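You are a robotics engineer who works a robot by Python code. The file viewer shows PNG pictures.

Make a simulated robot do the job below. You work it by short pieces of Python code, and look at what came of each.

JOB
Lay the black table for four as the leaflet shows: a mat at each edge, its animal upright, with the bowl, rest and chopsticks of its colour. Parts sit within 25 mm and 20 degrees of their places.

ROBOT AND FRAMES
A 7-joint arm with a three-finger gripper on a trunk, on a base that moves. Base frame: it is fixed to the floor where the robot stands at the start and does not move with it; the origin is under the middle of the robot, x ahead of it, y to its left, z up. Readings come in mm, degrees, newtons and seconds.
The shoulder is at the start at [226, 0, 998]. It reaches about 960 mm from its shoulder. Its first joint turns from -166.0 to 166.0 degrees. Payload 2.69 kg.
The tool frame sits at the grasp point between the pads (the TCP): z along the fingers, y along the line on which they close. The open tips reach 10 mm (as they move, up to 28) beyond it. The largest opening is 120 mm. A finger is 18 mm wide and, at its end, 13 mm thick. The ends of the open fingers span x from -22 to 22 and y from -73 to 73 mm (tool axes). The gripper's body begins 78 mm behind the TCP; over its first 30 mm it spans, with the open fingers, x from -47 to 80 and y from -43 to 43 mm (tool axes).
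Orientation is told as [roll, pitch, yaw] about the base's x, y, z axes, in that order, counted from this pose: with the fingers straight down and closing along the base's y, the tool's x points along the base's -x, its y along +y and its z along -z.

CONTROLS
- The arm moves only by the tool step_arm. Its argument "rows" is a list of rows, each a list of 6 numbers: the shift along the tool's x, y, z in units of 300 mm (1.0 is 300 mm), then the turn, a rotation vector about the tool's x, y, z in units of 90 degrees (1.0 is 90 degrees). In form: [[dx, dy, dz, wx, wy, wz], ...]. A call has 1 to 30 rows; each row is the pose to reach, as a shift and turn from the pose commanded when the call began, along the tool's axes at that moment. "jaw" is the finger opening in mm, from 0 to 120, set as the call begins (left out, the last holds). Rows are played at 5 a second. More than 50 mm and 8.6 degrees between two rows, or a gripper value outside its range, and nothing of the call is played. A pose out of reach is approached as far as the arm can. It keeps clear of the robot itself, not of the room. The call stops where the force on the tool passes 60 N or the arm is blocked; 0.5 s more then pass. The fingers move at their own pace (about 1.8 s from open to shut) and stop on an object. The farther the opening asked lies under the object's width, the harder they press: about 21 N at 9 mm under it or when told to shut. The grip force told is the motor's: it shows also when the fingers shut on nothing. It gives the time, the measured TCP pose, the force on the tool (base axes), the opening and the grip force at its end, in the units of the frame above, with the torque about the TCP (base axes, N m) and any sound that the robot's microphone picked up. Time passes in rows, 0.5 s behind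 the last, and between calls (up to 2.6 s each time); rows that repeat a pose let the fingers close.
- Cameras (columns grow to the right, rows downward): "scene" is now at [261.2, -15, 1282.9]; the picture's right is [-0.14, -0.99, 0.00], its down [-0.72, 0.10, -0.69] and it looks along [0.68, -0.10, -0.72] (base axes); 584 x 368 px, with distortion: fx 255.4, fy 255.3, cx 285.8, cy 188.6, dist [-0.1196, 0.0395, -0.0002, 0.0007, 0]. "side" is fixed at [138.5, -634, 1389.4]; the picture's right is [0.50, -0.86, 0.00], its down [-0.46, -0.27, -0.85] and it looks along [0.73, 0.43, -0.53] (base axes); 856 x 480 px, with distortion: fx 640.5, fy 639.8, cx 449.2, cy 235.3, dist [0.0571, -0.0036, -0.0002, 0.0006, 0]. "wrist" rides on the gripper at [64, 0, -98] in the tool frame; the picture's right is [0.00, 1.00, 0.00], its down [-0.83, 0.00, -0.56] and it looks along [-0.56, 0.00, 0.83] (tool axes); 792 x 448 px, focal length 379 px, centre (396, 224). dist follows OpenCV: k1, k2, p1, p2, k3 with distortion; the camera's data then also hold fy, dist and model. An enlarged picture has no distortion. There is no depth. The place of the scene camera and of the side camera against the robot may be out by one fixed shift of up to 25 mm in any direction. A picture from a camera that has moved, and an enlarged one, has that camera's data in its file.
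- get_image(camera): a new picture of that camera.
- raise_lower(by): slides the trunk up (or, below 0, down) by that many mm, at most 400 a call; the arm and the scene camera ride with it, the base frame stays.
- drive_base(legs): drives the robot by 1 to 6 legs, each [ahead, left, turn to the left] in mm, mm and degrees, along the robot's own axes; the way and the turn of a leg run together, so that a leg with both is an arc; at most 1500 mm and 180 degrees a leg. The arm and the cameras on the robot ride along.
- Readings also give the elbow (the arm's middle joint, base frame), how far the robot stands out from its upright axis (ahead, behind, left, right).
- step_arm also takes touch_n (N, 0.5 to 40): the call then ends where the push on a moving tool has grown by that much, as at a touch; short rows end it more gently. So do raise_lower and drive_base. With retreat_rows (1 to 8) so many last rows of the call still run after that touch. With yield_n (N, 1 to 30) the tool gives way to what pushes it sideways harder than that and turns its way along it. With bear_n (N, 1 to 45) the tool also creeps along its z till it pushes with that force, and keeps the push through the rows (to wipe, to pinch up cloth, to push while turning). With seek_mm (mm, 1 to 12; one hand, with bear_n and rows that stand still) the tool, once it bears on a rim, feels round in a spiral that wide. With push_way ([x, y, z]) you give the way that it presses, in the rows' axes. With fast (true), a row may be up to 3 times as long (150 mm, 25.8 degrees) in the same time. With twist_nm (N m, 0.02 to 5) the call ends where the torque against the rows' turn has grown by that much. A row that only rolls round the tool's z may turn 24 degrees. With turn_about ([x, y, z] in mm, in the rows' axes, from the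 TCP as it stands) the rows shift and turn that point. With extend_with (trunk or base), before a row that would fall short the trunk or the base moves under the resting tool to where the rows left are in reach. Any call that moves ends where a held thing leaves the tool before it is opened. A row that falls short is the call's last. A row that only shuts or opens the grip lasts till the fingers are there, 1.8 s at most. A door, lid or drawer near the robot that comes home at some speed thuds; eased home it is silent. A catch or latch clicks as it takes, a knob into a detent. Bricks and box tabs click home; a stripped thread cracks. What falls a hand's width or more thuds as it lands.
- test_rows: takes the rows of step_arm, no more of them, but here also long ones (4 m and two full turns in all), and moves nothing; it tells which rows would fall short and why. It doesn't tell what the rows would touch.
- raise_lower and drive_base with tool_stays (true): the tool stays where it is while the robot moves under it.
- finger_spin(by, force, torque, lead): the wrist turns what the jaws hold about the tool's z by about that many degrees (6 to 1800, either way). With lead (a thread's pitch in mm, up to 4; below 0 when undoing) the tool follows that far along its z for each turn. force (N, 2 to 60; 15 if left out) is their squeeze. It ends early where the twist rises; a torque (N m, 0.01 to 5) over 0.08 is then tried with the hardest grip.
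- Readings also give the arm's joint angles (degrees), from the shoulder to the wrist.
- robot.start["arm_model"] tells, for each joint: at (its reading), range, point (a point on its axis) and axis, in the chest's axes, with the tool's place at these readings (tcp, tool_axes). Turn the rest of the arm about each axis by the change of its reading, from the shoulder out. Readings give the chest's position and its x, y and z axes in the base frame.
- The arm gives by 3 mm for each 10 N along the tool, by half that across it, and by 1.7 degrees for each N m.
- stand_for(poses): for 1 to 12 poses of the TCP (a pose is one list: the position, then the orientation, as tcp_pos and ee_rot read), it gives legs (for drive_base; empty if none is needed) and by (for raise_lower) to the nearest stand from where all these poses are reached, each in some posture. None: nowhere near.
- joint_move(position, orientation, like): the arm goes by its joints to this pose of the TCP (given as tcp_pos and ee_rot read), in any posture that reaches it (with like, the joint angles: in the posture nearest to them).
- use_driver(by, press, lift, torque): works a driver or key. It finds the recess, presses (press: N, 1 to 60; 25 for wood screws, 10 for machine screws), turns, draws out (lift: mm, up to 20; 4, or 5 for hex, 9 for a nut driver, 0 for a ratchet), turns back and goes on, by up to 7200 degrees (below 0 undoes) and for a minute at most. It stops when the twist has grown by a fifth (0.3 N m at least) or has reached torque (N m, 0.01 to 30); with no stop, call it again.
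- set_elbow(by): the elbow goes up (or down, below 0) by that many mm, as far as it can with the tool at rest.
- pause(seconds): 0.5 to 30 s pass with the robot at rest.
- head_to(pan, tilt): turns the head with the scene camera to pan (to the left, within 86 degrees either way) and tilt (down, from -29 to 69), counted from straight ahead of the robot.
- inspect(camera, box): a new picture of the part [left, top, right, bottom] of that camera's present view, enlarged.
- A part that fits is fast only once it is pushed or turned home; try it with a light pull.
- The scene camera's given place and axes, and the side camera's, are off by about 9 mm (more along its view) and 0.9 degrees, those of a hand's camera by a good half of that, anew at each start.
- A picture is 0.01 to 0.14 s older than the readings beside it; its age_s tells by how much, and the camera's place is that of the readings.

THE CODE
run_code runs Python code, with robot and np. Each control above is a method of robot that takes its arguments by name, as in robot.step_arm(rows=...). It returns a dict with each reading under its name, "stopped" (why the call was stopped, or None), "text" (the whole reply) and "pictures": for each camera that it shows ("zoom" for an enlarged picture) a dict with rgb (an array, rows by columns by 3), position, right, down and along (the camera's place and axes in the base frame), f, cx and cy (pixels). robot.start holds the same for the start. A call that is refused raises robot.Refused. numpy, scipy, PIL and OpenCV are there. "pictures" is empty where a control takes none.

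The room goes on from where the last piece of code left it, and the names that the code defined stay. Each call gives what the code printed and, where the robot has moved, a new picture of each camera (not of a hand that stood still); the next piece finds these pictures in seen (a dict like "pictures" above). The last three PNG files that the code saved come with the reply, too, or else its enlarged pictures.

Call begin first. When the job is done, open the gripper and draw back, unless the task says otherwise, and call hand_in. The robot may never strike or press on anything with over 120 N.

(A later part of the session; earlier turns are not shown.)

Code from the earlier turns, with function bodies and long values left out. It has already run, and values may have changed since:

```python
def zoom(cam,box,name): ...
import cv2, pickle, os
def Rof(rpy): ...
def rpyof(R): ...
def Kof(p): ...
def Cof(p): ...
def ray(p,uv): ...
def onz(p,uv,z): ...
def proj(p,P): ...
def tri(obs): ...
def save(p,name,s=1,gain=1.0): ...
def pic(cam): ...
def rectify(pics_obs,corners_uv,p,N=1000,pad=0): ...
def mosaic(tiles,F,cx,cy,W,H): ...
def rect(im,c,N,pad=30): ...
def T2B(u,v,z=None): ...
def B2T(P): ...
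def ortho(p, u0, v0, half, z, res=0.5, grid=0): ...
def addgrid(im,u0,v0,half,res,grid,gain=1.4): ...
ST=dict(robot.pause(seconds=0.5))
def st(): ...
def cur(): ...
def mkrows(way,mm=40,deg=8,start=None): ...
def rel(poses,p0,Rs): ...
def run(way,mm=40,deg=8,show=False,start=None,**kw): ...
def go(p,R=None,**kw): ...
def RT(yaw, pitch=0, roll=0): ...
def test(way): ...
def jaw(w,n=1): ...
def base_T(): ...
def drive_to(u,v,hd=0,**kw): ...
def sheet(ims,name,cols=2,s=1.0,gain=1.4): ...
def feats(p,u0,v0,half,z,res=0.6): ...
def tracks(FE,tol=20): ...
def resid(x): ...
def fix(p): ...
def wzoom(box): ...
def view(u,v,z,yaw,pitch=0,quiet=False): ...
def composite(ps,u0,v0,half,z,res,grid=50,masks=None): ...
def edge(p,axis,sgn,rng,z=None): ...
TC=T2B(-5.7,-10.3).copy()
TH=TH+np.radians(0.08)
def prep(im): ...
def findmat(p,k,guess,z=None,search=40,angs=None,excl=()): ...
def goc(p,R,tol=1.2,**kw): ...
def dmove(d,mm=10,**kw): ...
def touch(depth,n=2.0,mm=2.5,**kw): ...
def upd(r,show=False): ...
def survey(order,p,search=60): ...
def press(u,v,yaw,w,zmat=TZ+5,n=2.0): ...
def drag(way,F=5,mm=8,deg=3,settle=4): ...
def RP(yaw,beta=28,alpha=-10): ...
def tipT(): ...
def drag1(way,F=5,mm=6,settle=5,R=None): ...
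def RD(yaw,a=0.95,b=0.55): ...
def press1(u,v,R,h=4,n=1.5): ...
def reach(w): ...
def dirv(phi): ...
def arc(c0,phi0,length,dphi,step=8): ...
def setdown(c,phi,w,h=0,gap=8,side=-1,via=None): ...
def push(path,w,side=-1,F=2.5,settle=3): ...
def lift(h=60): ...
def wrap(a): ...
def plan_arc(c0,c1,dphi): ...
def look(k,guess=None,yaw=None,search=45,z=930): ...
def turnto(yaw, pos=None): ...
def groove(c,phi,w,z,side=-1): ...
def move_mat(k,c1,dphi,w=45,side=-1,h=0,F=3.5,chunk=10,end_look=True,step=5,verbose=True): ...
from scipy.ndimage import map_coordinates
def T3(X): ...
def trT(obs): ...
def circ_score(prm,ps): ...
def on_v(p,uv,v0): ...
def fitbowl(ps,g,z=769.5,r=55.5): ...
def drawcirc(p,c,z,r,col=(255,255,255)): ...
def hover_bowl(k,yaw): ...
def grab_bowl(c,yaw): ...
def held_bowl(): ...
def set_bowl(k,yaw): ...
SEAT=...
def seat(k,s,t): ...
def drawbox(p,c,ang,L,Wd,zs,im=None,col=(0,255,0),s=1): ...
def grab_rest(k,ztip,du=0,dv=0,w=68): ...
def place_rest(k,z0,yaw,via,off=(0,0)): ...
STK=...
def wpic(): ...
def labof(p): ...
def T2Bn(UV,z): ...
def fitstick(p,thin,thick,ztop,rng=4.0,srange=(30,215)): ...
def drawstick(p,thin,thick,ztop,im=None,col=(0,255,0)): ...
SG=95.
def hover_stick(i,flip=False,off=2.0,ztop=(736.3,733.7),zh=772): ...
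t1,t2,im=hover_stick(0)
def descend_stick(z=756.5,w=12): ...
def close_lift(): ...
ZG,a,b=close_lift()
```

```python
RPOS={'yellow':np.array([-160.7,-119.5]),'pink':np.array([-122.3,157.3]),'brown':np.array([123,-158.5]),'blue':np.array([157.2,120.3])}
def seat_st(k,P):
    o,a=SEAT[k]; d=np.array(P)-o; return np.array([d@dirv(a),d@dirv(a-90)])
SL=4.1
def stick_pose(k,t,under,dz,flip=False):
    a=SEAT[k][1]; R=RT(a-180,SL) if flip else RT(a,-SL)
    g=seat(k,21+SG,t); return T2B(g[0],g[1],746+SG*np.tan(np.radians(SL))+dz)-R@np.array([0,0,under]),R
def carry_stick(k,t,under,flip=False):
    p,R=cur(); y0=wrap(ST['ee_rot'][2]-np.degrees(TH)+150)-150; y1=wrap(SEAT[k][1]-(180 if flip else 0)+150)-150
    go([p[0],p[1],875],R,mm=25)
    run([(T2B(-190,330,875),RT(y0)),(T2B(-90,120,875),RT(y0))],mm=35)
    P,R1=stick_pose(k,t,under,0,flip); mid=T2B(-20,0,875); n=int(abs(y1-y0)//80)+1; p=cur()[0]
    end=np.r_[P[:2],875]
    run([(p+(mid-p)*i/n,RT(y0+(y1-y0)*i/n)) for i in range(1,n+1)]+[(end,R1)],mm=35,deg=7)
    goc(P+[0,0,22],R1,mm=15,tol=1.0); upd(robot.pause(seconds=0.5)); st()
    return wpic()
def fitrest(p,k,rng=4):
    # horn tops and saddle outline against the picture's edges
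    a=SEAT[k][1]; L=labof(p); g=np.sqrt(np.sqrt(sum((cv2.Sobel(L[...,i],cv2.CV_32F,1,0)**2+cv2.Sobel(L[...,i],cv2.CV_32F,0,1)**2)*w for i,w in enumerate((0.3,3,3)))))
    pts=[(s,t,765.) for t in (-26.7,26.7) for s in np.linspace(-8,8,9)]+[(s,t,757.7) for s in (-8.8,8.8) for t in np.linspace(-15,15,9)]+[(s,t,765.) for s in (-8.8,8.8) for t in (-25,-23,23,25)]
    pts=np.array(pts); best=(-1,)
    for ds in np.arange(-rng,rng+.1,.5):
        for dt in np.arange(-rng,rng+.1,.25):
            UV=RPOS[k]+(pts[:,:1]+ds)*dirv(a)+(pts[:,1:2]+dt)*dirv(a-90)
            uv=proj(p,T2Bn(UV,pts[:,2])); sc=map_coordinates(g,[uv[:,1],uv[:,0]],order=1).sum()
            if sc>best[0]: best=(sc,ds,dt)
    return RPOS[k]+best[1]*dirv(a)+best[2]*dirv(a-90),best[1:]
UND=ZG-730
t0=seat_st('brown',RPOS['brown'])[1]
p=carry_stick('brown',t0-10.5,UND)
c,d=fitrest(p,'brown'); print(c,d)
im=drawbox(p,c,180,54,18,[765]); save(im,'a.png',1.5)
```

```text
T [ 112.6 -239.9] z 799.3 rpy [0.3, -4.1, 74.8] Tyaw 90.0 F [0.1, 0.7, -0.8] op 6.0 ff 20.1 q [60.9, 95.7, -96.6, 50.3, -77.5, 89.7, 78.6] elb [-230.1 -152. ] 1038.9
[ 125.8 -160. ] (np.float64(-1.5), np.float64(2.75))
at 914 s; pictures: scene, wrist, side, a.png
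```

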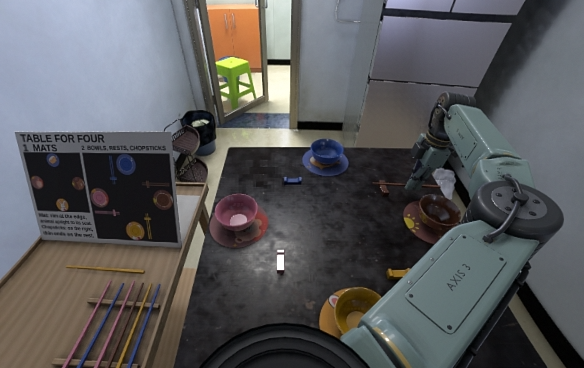

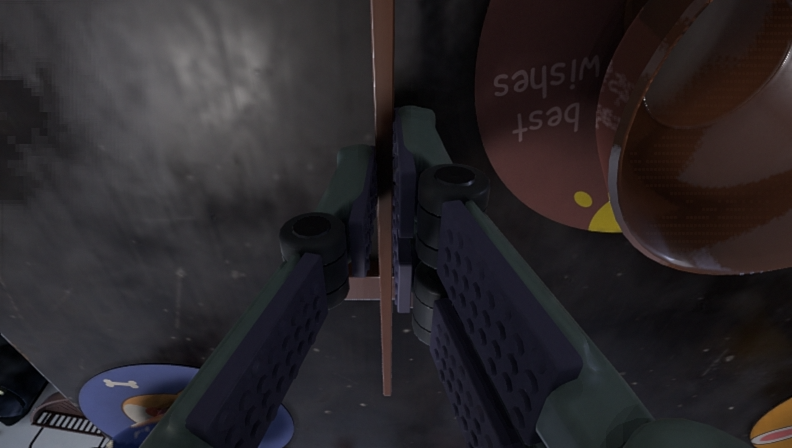

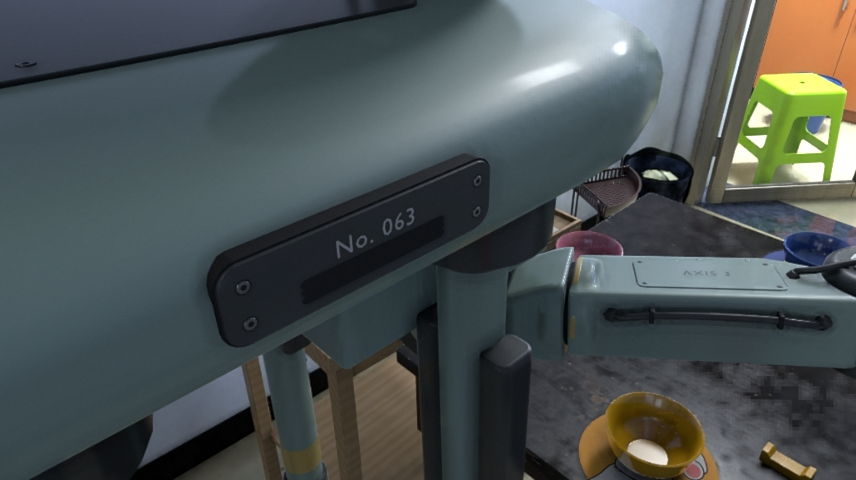

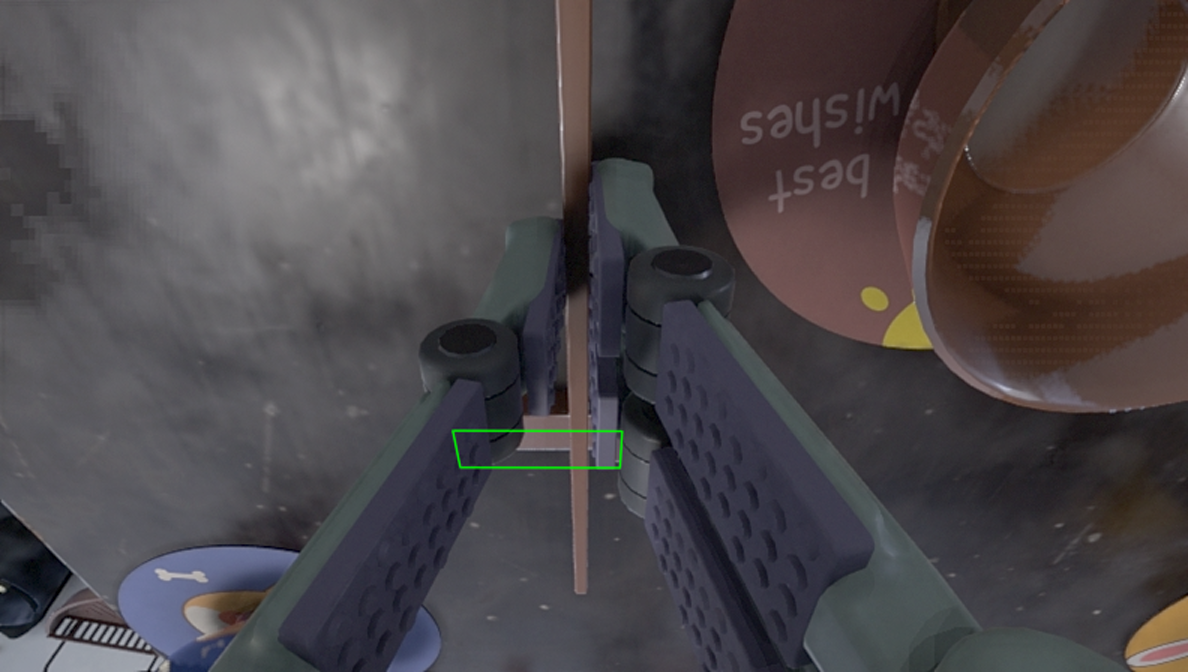

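```python
def sight_rest(k,t,under,flip=False):
    P,R=stick_pose(k,t,under,0,flip); a=SEAT[k][1]; d=T2B(*dirv(a))-TC
    sh=(79-40) if flip else (79+40)
    goc(P+np.r_[sh*d,30],R,mm=20); upd(robot.pause(seconds=0.5)); p=wpic(); c,dd=fitrest(p,k); print('rest',c,dd,'seat',seat_st(k,c))
    return c,drawbox(p,c,a+90,54,18,[765]),p
c,im,p=sight_rest('brown',t0-10.5,UND); save(im[:250,200:600],'a.png',3)
```

```text
rest [ 124.8 -157. ] (np.float64(1.5), np.float64(1.75)) seat [197.7 124.8]
at 917 s; pictures: scene, wrist, side, a.png
```

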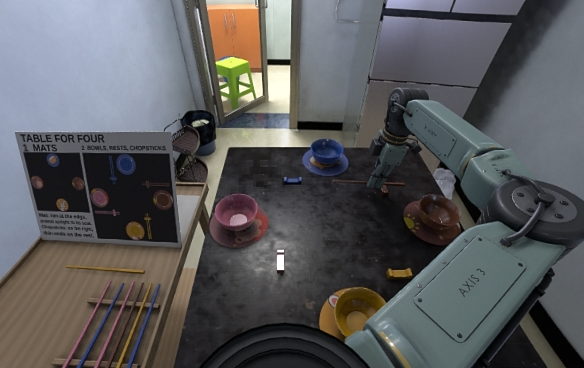

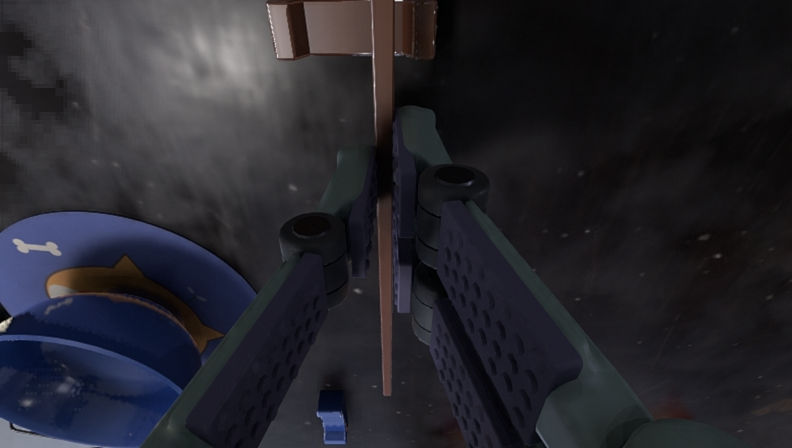

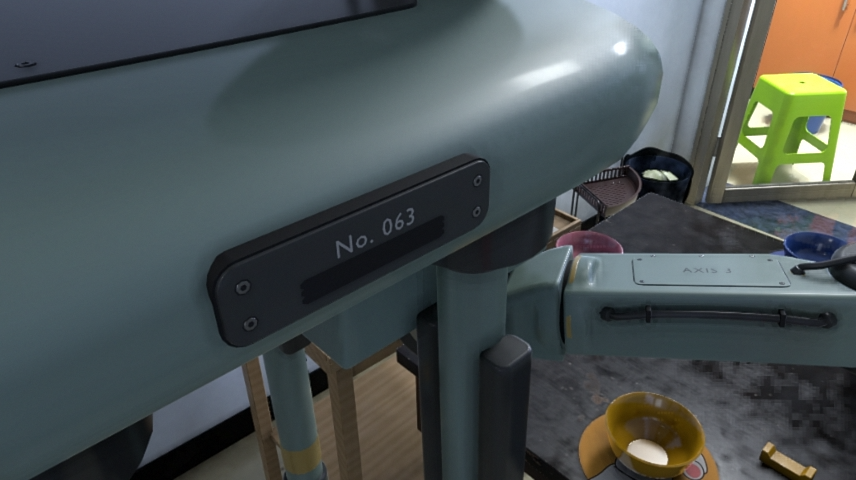

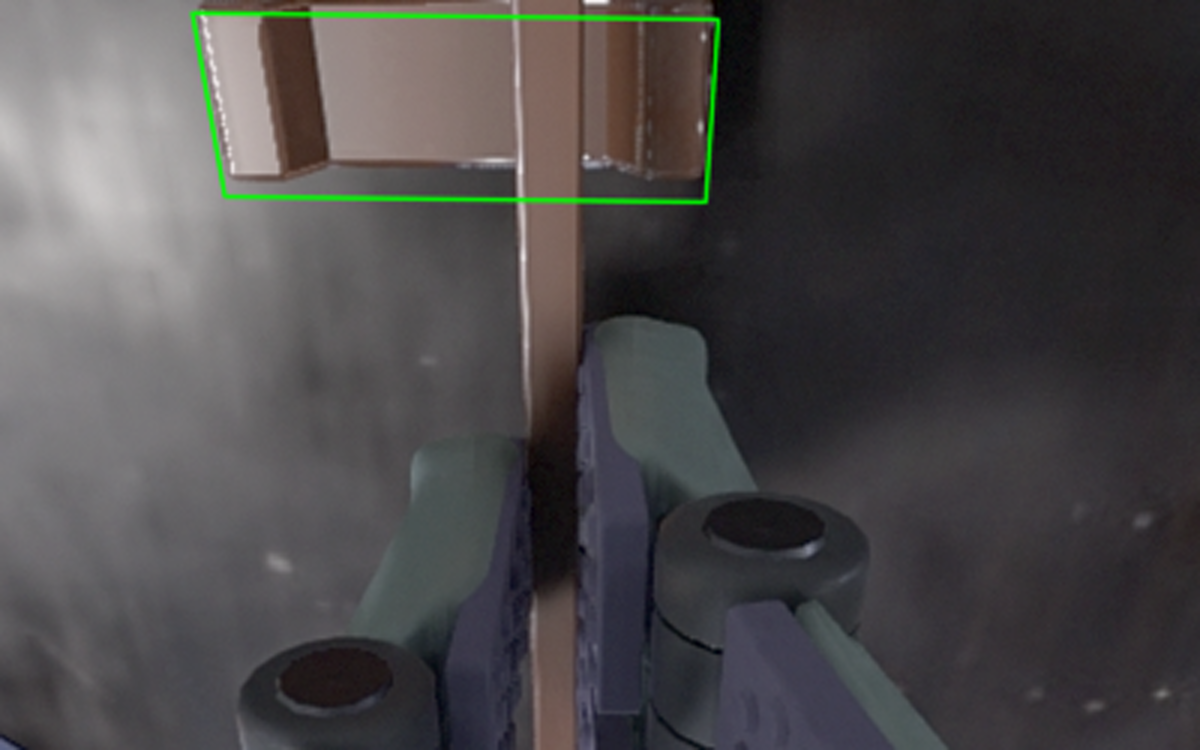

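```python
def lay_stick(k,t,under,flip=False,wopen=10.5):
    P,R=stick_pose(k,t,under,0,flip); s0=cur()
    run([(P+[0,0,24],R),(P+[0,0,6],R)],mm=15,start=s0)
    r=run([(P+[0,0,-1.5],R)],mm=0.8,start=(P+[0,0,6],R),touch_n=1.8); upd(robot.pause(seconds=0.5))
    print('dz',ST['tcp_pos'][2]-P[2],'F',ST['mean force'],'t',ST['torque'],'seat',seat_st(k,B2T(cur()[0]+cur()[1]@[0,0,under]))); a=wpic()
    return a
def release_stick(k,wopen=10.5):
    jaw(wopen,4); b=wpic()
    dmove([0,0,12],mm=2.5); dmove([0,0,70],mm=20)
    return b
def look_seat(k,flip=False):
    a=SEAT[k][1]; jaw(120); g=seat(k,125,115); p=view(g[0],g[1],880,wrap(a-(180 if flip else 0)+150)-150,18,True)
    return p
def seat_ortho(p,k,z=755):
    g=seat(k,130,100); return ortho(p,g[0],g[1],140,z,0.4,20)
RPOS['brown']=c.copy(); RPOS['brown'][1]=-159
a=lay_stick('brown',seat_st('brown',c)[1]-10.5,UND)
```

```text
dz -0.8965999721026492 F [-0.25, -0.22, 0.19] t [0.01, 0.01, 0.01] seat [116.7 113.6]
at 922 s; pictures: scene, wrist, side
```

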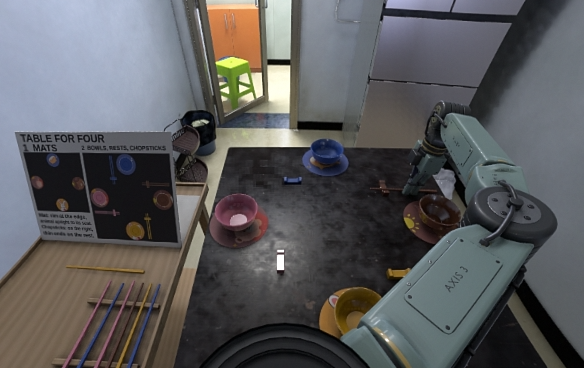

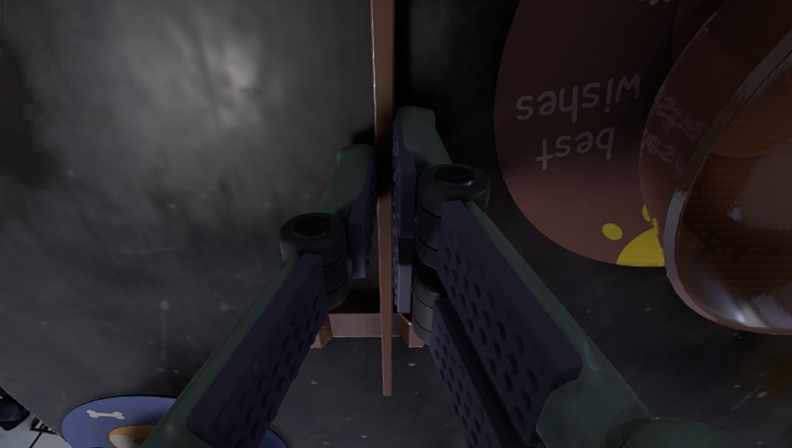

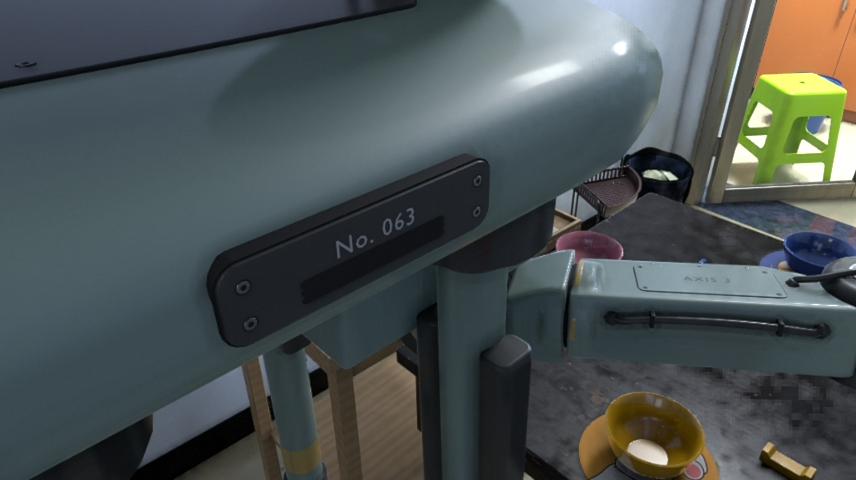

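```python
def settle_stick(nmax=7):
    for i in range(nmax):
        if ST['mean force'][2]>0.7: return True
        dmove([0,0,-0.5]); upd(robot.pause(seconds=0.8)); print('  z',ST['tcp_pos'][2],ST['mean force'],ST['torque'])
    return ST['mean force'][2]>0.7
ok=settle_stick(); a=wpic()
assert ok
b=release_stick('brown'); p=look_seat('brown'); sheet([a,b],'a.png',2,1,1.6); save(seat_ortho(p,'brown'),'b.png')
```

```text
z 776.5 [0.02, -0.03, -0.27] [0.02, 0.01, 0.02]
  z 775.3 [0.24, -0.19, 2.05] [-0.01, -0.01, 0.0]
at 932 s; pictures: scene, wrist, side, a.png, b.png
```

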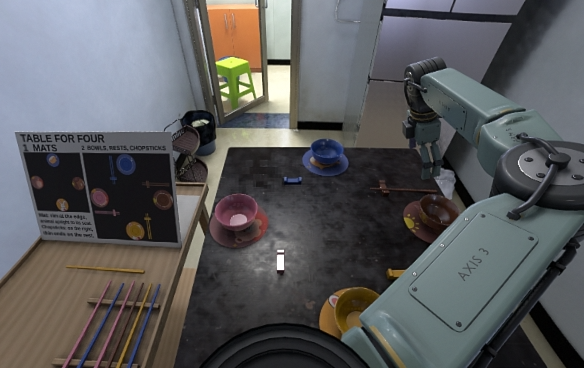

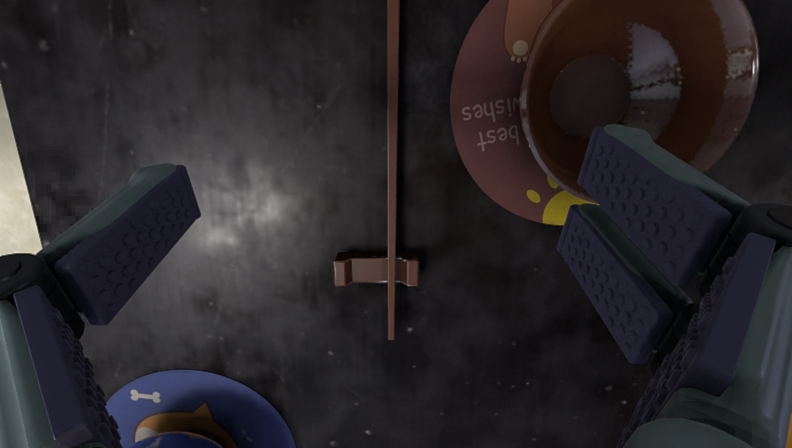

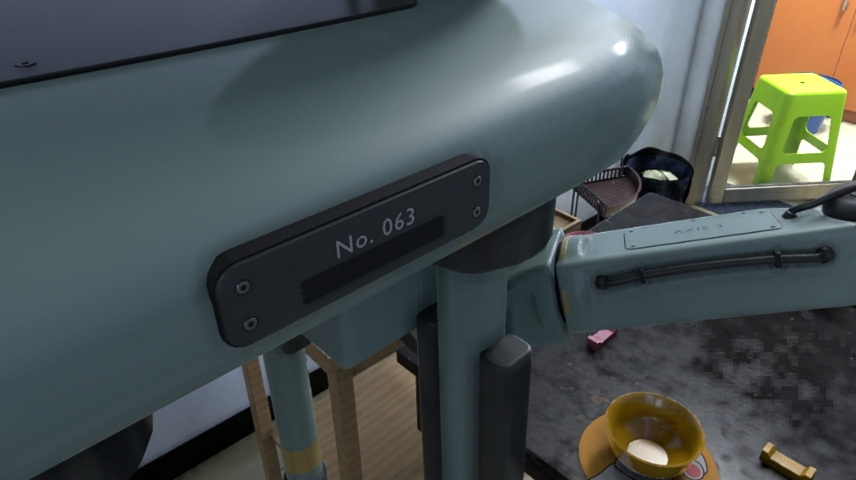

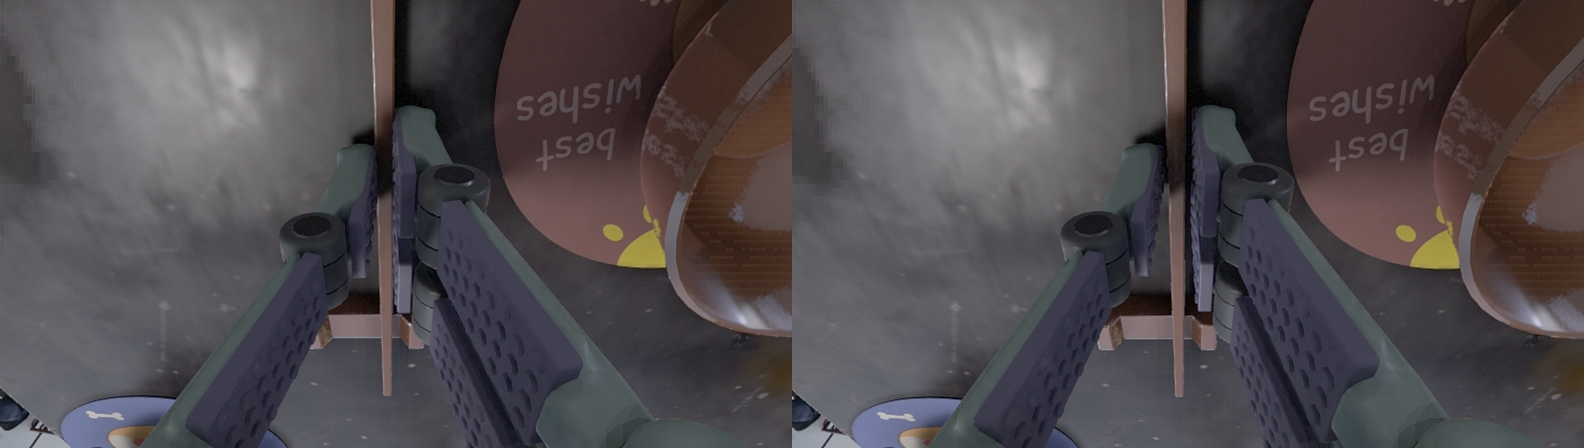

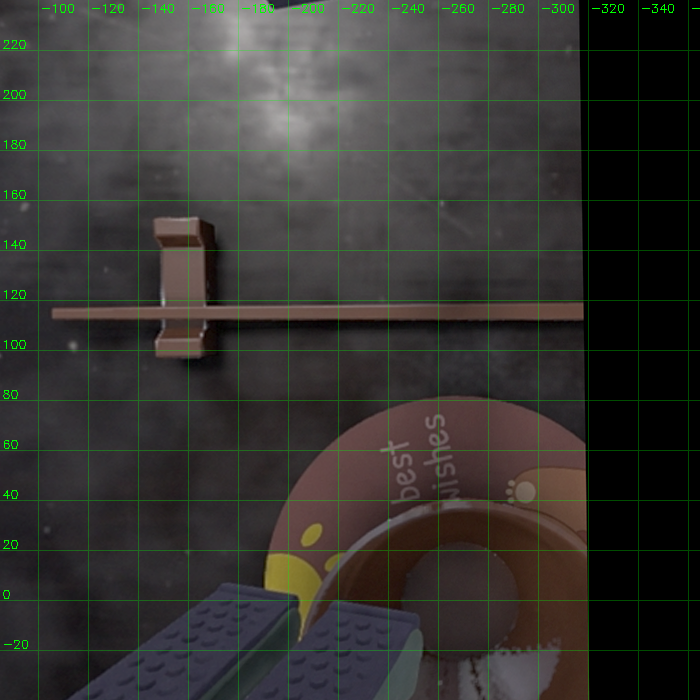

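```python
def to_rack(yaw=0):
    p=cur()[0]
    if p[2]<875: go([p[0],p[1],880],None,mm=30)
    turnto(yaw,T2B(-60,60,885))
    run([(T2B(-190,330,885),RT(yaw))],mm=45)
def fetch(i,flip=False,off=1.5,**kw):
    t1,t2,im=hover_stick(i,flip,off,**kw)
    r=descend_stick(755.5)
    if r['stopped']: return None,im,wpic(),None
    z0,a,b=close_lift()
    return z0,im,a,b
def deliver(k,sgn,under,flip=False,dt=10.5):
    t=seat_st(k,RPOS[k])[1]+sgn*dt
    p,R=cur(); y0=wrap(ST['ee_rot'][2]-np.degrees(TH)+150)-150; y1=wrap(SEAT[k][1]-(180 if flip else 0)+150)-150
    go([p[0],p[1],875],R,mm=25)
    run([(T2B(-190,330,875),RT(y0)),(T2B(-90,120,875),RT(y0))],mm=35)
    P,R1=stick_pose(k,t,under,0,flip); mid=T2B(-20,0,875); n=int(abs(y1-y0)//80)+1; p=cur()[0]
    d=T2B(*dirv(SEAT[k][1]))-TC; sh=(79-32) if flip else (79+32); S=P+np.r_[sh*d,30]
    run([(p+(mid-p)*i/n,RT(y0+(y1-y0)*i/n)) for i in range(1,n+1)]+[(np.r_[S[:2],875],R1)],mm=35,deg=7)
    goc(S,R1,mm=20); upd(robot.pause(seconds=0.5)); p=wpic(); c,dd=fitrest(p,k); print('rest',c,dd,'seat',seat_st(k,c)); st()
    return c,drawbox(p,c,SEAT[k][1]+90,54,18,[765])
to_rack()
ZG,im,a,b=fetch(1)
assert ZG and 4.5<ST['opening']<7.5
UND=ZG-730
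c,im2=deliver('pink',-1,UND)
sheet([im,a,b,im2],'a.png',2,1,1.3)
```

```text
fit (np.float64(-0.6), np.float64(0.6)) tool error [-0.5 -1.2 -0.7] yaw 0.1
fit (np.float64(0.1), np.float64(0.2)) tool error [-0.5  2.1 -0.9] yaw -0.1
fit (np.float64(-0.3), np.float64(0.4)) tool error [0.1 0.6 0.6] yaw -0.1
T [-294.5  575. ] z 754.7 rpy [-0.1, 0.4, -17.1] Tyaw -1.9 F [-0.2, -0.7, 0.1] op 12.3 ff 0.1 q [-16.1, 102.0, -100.3, 114.1, -82.6, 75.6, -50.4] elb [-106.5  274.6] 1072.3
[-0.16, -0.13, -0.05]
op 5.9 19.5 z0 754.6
rest [-121.   155.3] (np.float64(2.0), np.float64(-1.25)) seat [199.4 121.1]
T [-112.6  129.2] z 808.7 rpy [0.1, -4.0, -104.7] Tyaw -89.5 F [-0.3, -0.6, -0.2] op 5.9 ff 20.2 q [69.6, 103.3, -88.1, 137.7, -81.2, 85.1, -23.0] elb [-287.1 -172. ] 1091.7
at 972 s; pictures: scene, wrist, side, a.png
```

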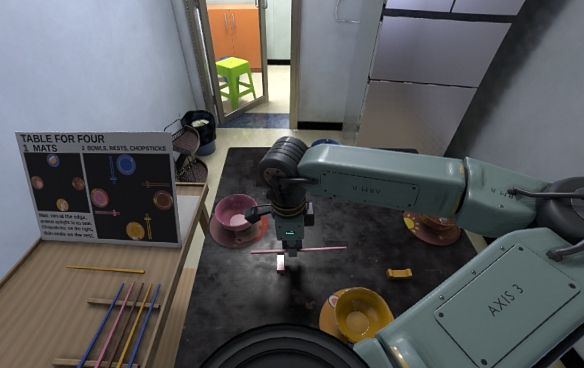

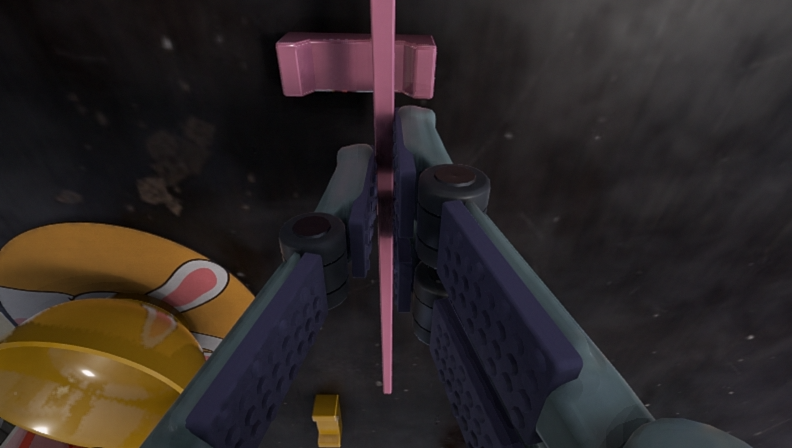

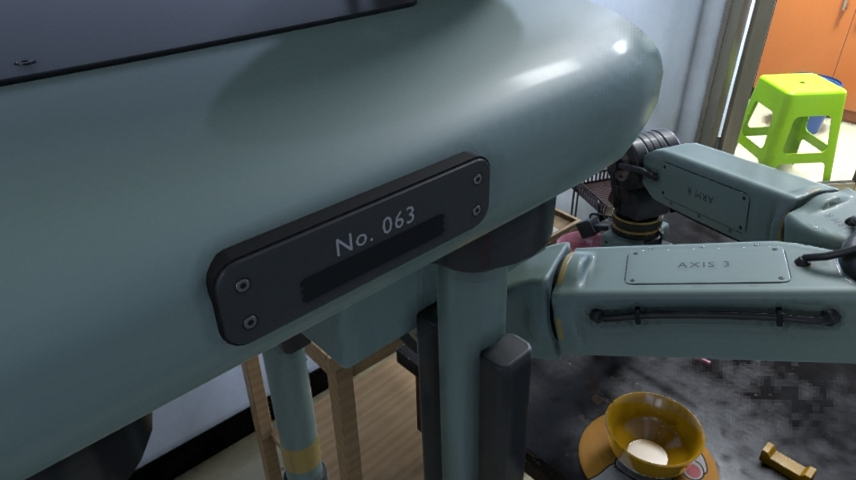

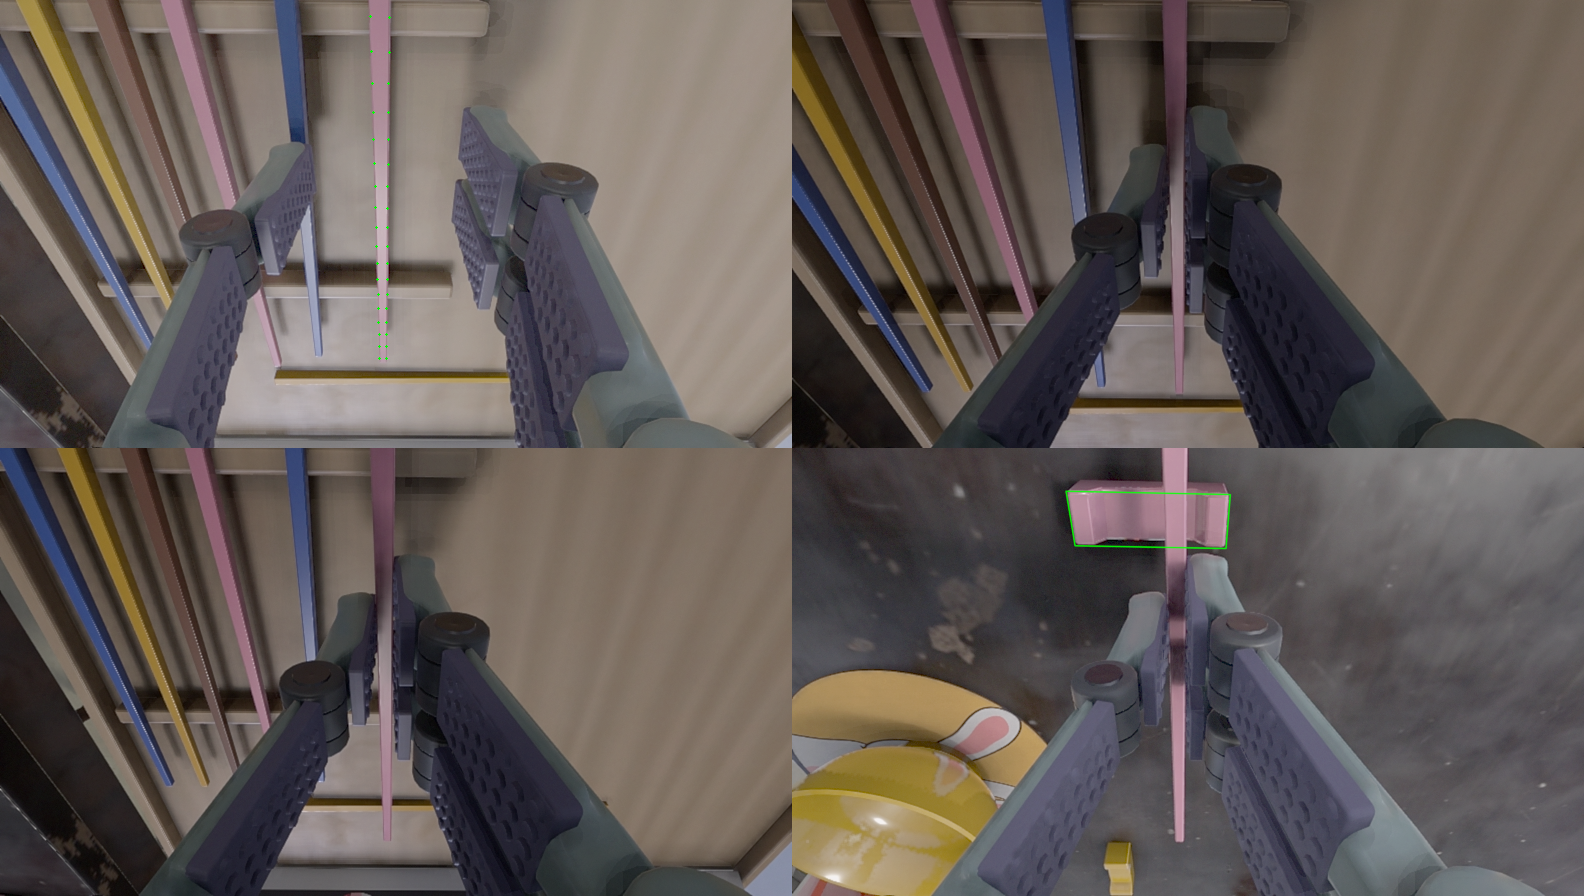

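```python
def finish(k,c,sgn,under,flip=False,dt=10.5):
    lay_stick(k,seat_st(k,c)[1]+sgn*dt,under,flip); ok=settle_stick(); a=wpic()
    if not ok: print('no contact'); return None
    b=release_stick(k); p=look_seat(k,flip); return a,b,p
out=finish('pink',c,-1,UND); assert out
save(seat_ortho(out[2],'pink'),'b.png')
to_rack()
ZG,im,a,b=fetch(2,off=0.5)
assert ZG and 4.5<ST['opening']<7.5
UND=ZG-730
c,im2=deliver('blue',-1,UND)
sheet([out[1],a,b,im2],'a.png',2,1,1.3)
```

```text
STOP: stopped in row 10: the force on the tool changed by as much as was asked; the commanded pose now lies on the r
dz 0.053272067043963034 F [-0.06, -0.01, 0.64] t [0.12, -0.03, -0.04] seat [116.7 109.2]
  z 777.3 [0.22, 0.1, 1.72] [0.11, -0.04, 0.03]
fit (np.float64(-0.2), np.float64(-0.2)) tool error [0.1 2.9 1.3] yaw 0.0
fit (np.float64(1.3), np.float64(0.0)) tool error [-1.8  1.2 -0.4] yaw 0.1
fit (np.float64(-0.1), np.float64(0.0)) tool error [ 0.7 -2.2  0.3] yaw -0.1
T [-301.6  539.9] z 755.9 rpy [0.2, -0.1, -19.7] Tyaw -4.5 F [0.1, 0.7, 0.7] op 11.8 ff 0.1 q [-12.2, 101.5, -99.1, 121.0, -84.8, 76.3, -44.3] elb [-97.5 255.1] 1073.1
[-0.12, -0.18, -0.15]
op 6.3 20.8 z0 755.9
rest [158.2 120.8] (np.float64(-1.0), np.float64(0.5)) seat [194.1 120.8]
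T [127. 109.] z 808.4 rpy [0.1, -4.5, 164.8] Tyaw 180.0 F [0.2, 0.3, 0.7] op 6.3 ff 20.3 q [44.3, 103.2, -100.0, 83.4, -73.0, 85.5, 36.2] elb [-161.8  -74.6] 1087.5
at 1023 s; pictures: scene, wrist, side, b.png, a.png
```

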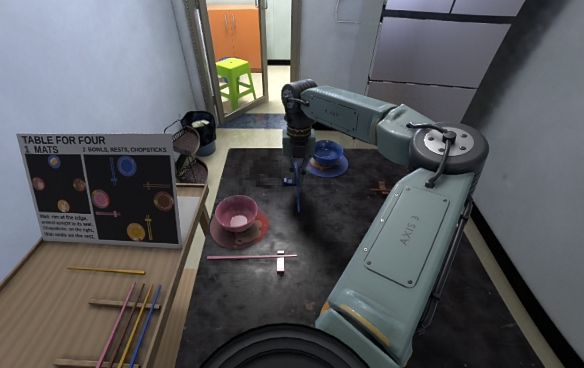

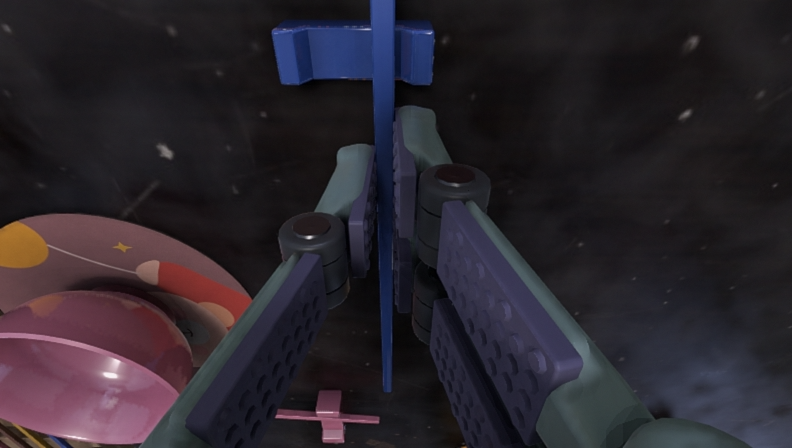

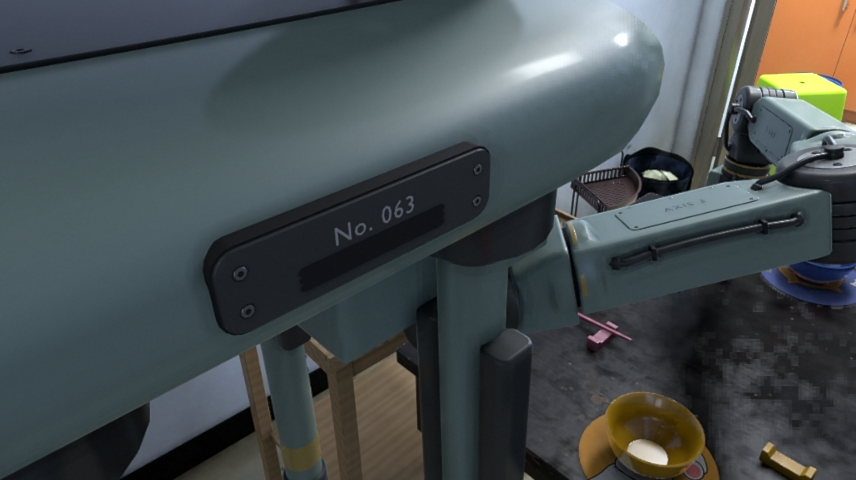

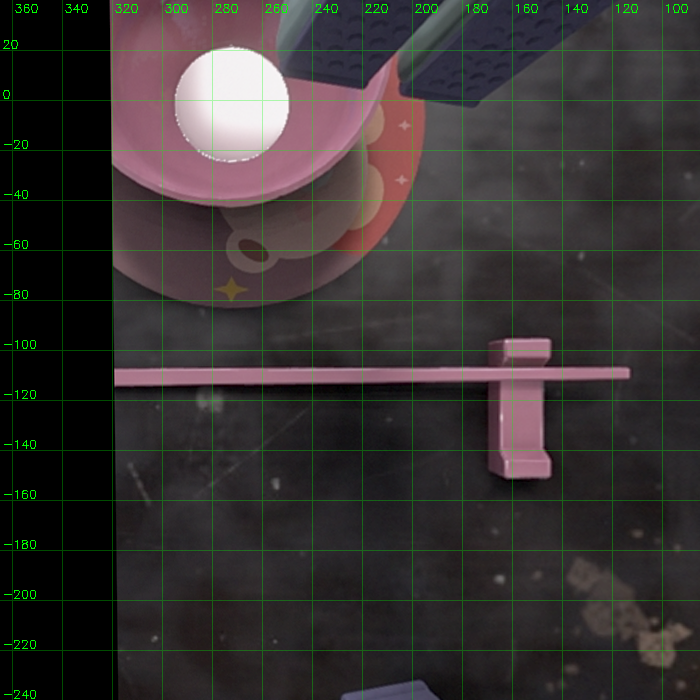

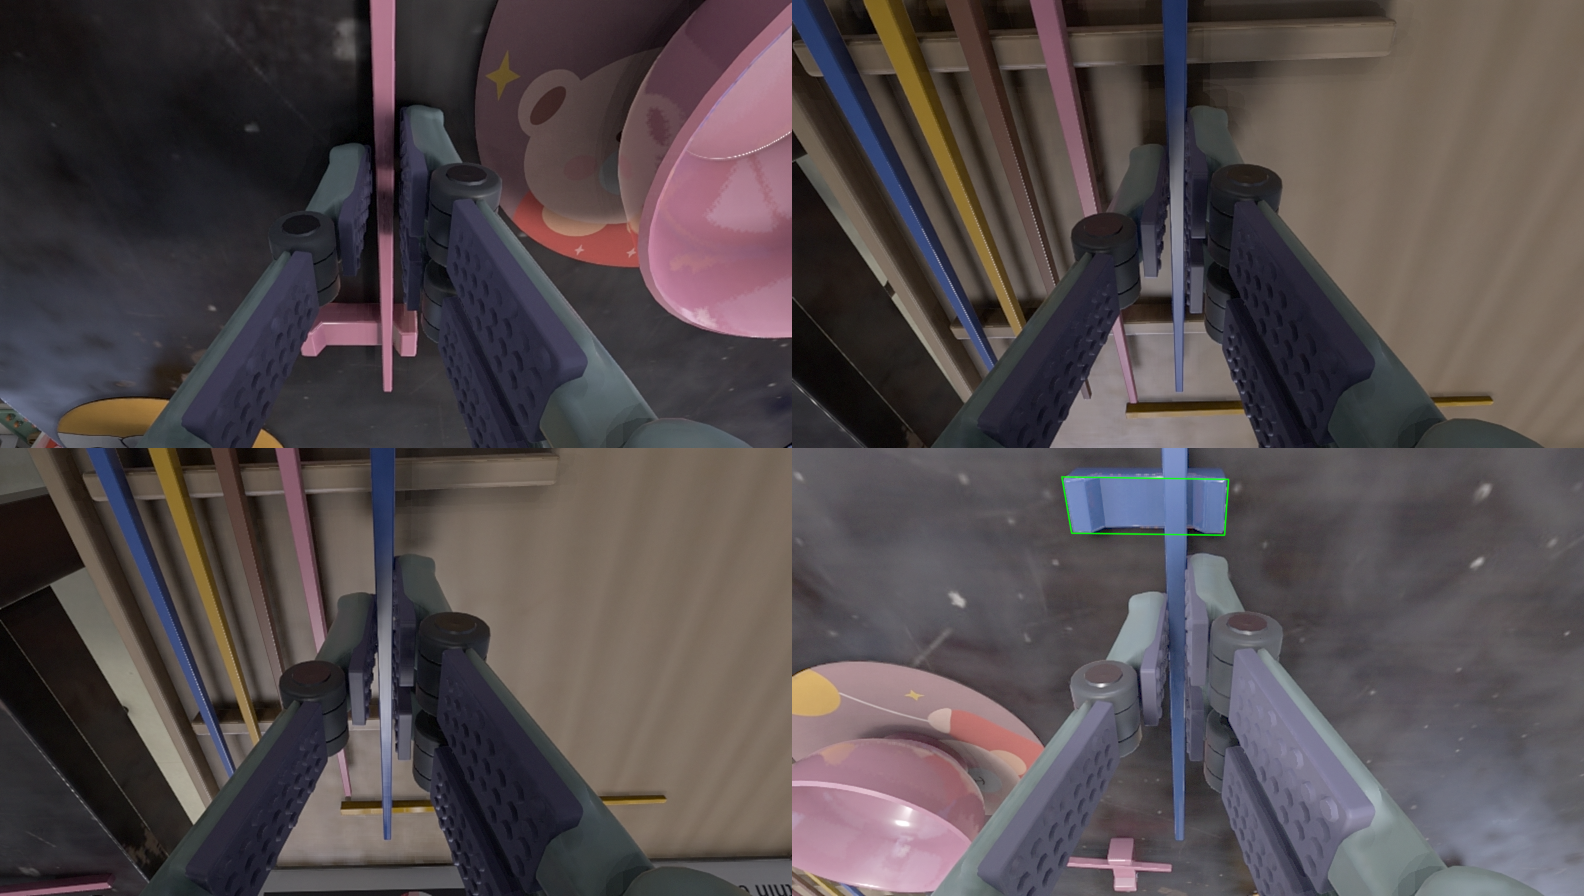

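```python
def lay_stick(k,t,under,flip=False):
    s0=cur(); R=s0[1]; P,Rn=stick_pose(k,t,under,0,flip)
    # keep the present heading; make the stick's line cross the rest at t
    cross=T2B(*seat(k,seat_st(k,RPOS[k])[0],t)); y=R[:2,1]/np.linalg.norm(R[:2,1])
    q=P+R@np.array([0,0,under]); P=P+np.r_[y*((cross-q[:2])@y),0]
    run([(P+[0,0,24],R),(P+[0,0,6],R)],mm=15,start=s0)
    r=run([(P+[0,0,-2.0],R)],mm=0.8,start=(P+[0,0,6],R),touch_n=1.8); upd(robot.pause(seconds=0.5))
    print('dz %.1f'%(ST['tcp_pos'][2]-P[2]),'F',ST['mean force'],'t',ST['torque'],'seat',seat_st(k,B2T(cur()[0]+cur()[1]@[0,0,under])))
def hover_stick(i,flip=False,off=2.0,ztop=(736.3,733.7),zh=769):
    k,thin,thick=STK[i]; thin=np.array(thin,float); thick=np.array(thick,float)
    def pose(thin,thick,z):
        d=(thin-thick)/np.linalg.norm(thin-thick); ang=np.degrees(np.arctan2(d[1],d[0])); g=thick+SG*d+off*np.array([-d[1],d[0]])
        return T2B(g[0],g[1],z),ang-(180 if flip else 0)
    P,yaw=pose(thin,thick,850); turnto(yaw,P); jaw(50)
    goc(pose(thin,thick,zh)[0],RT(yaw),mm=20)
    for it in range(8):
        upd(robot.pause(seconds=0.5)); p=wpic(); t1,t2,ab=fitstick(p,thin,thick,ztop,3.0)
        P,yaw=pose(t1,t2,zh); p0,Rc=cur(); e=Rc.T@(P-p0); ey=wrap(yaw-(ST['ee_rot'][2]-np.degrees(TH)))
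        print('  tool error',e,'yaw %.1f'%ey); im=drawstick(p,t1,t2,ztop)
        if abs(e[1])<0.55 and abs(ey)<0.8: break
        go(p0+Rc@np.array([0,e[1]*0.65,0]),RT(yaw) if abs(ey)>=0.8 else Rc)
    return t1,t2,im
out=finish('blue',c,-1,UND); assert out
save(seat_ortho(out[2],'blue'),'b.png')
to_rack()
ZG,im,a,b=fetch(3,off=1.0)
assert ZG and 4.5<ST['opening']<7.5
UND=ZG-730
c,im2=deliver('pink',1,UND,dt=9.5)
sheet([out[1],a,b,im2],'a.png',2,1,1.3)
```

```text
dz 0.4 F [0.15, 0.1, -0.27] t [0.0, -0.02, -0.02] seat [115.8 112.2]
  z 776.7 [-0.21, 0.24, 0.06] [-0.02, 0.01, 0.03]
  z 777.6 [-0.02, 0.19, -0.03] [0.0, 0.0, -0.01]
  z 775.8 [-0.16, 0.32, 0.94] [-0.03, -0.08, 0.0]
  tool error [-1.6 -0.4  0.2] yaw 0.1
T [-296.3  508.9] z 755.8 rpy [-0.2, -0.2, -16.6] Tyaw -1.4 F [0.0, -0.2, -0.9] op 11.8 ff 0.1 q [-7.7, 102.3, -99.6, 126.0, -85.4, 75.4, -47.1] elb [-90.2 228. ] 1078.9
[-0.03, 0.03, 0.15]
op 6.1 20.5 z0 755.8
rest [-122.8  156.8] (np.float64(0.5), np.float64(0.5)) seat [197.9 122.8]
T [-130.7  128.8] z 807.9 rpy [-0.1, -4.2, -104.8] Tyaw -89.6 F [0.5, 0.6, 0.4] op 6.1 ff 20.1 q [71.0, 102.4, -88.2, 141.0, -82.2, 85.5, -21.0] elb [-288.8 -175.1] 1092.0
at 1073 s; pictures: scene, wrist, side, b.png, a.png
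```

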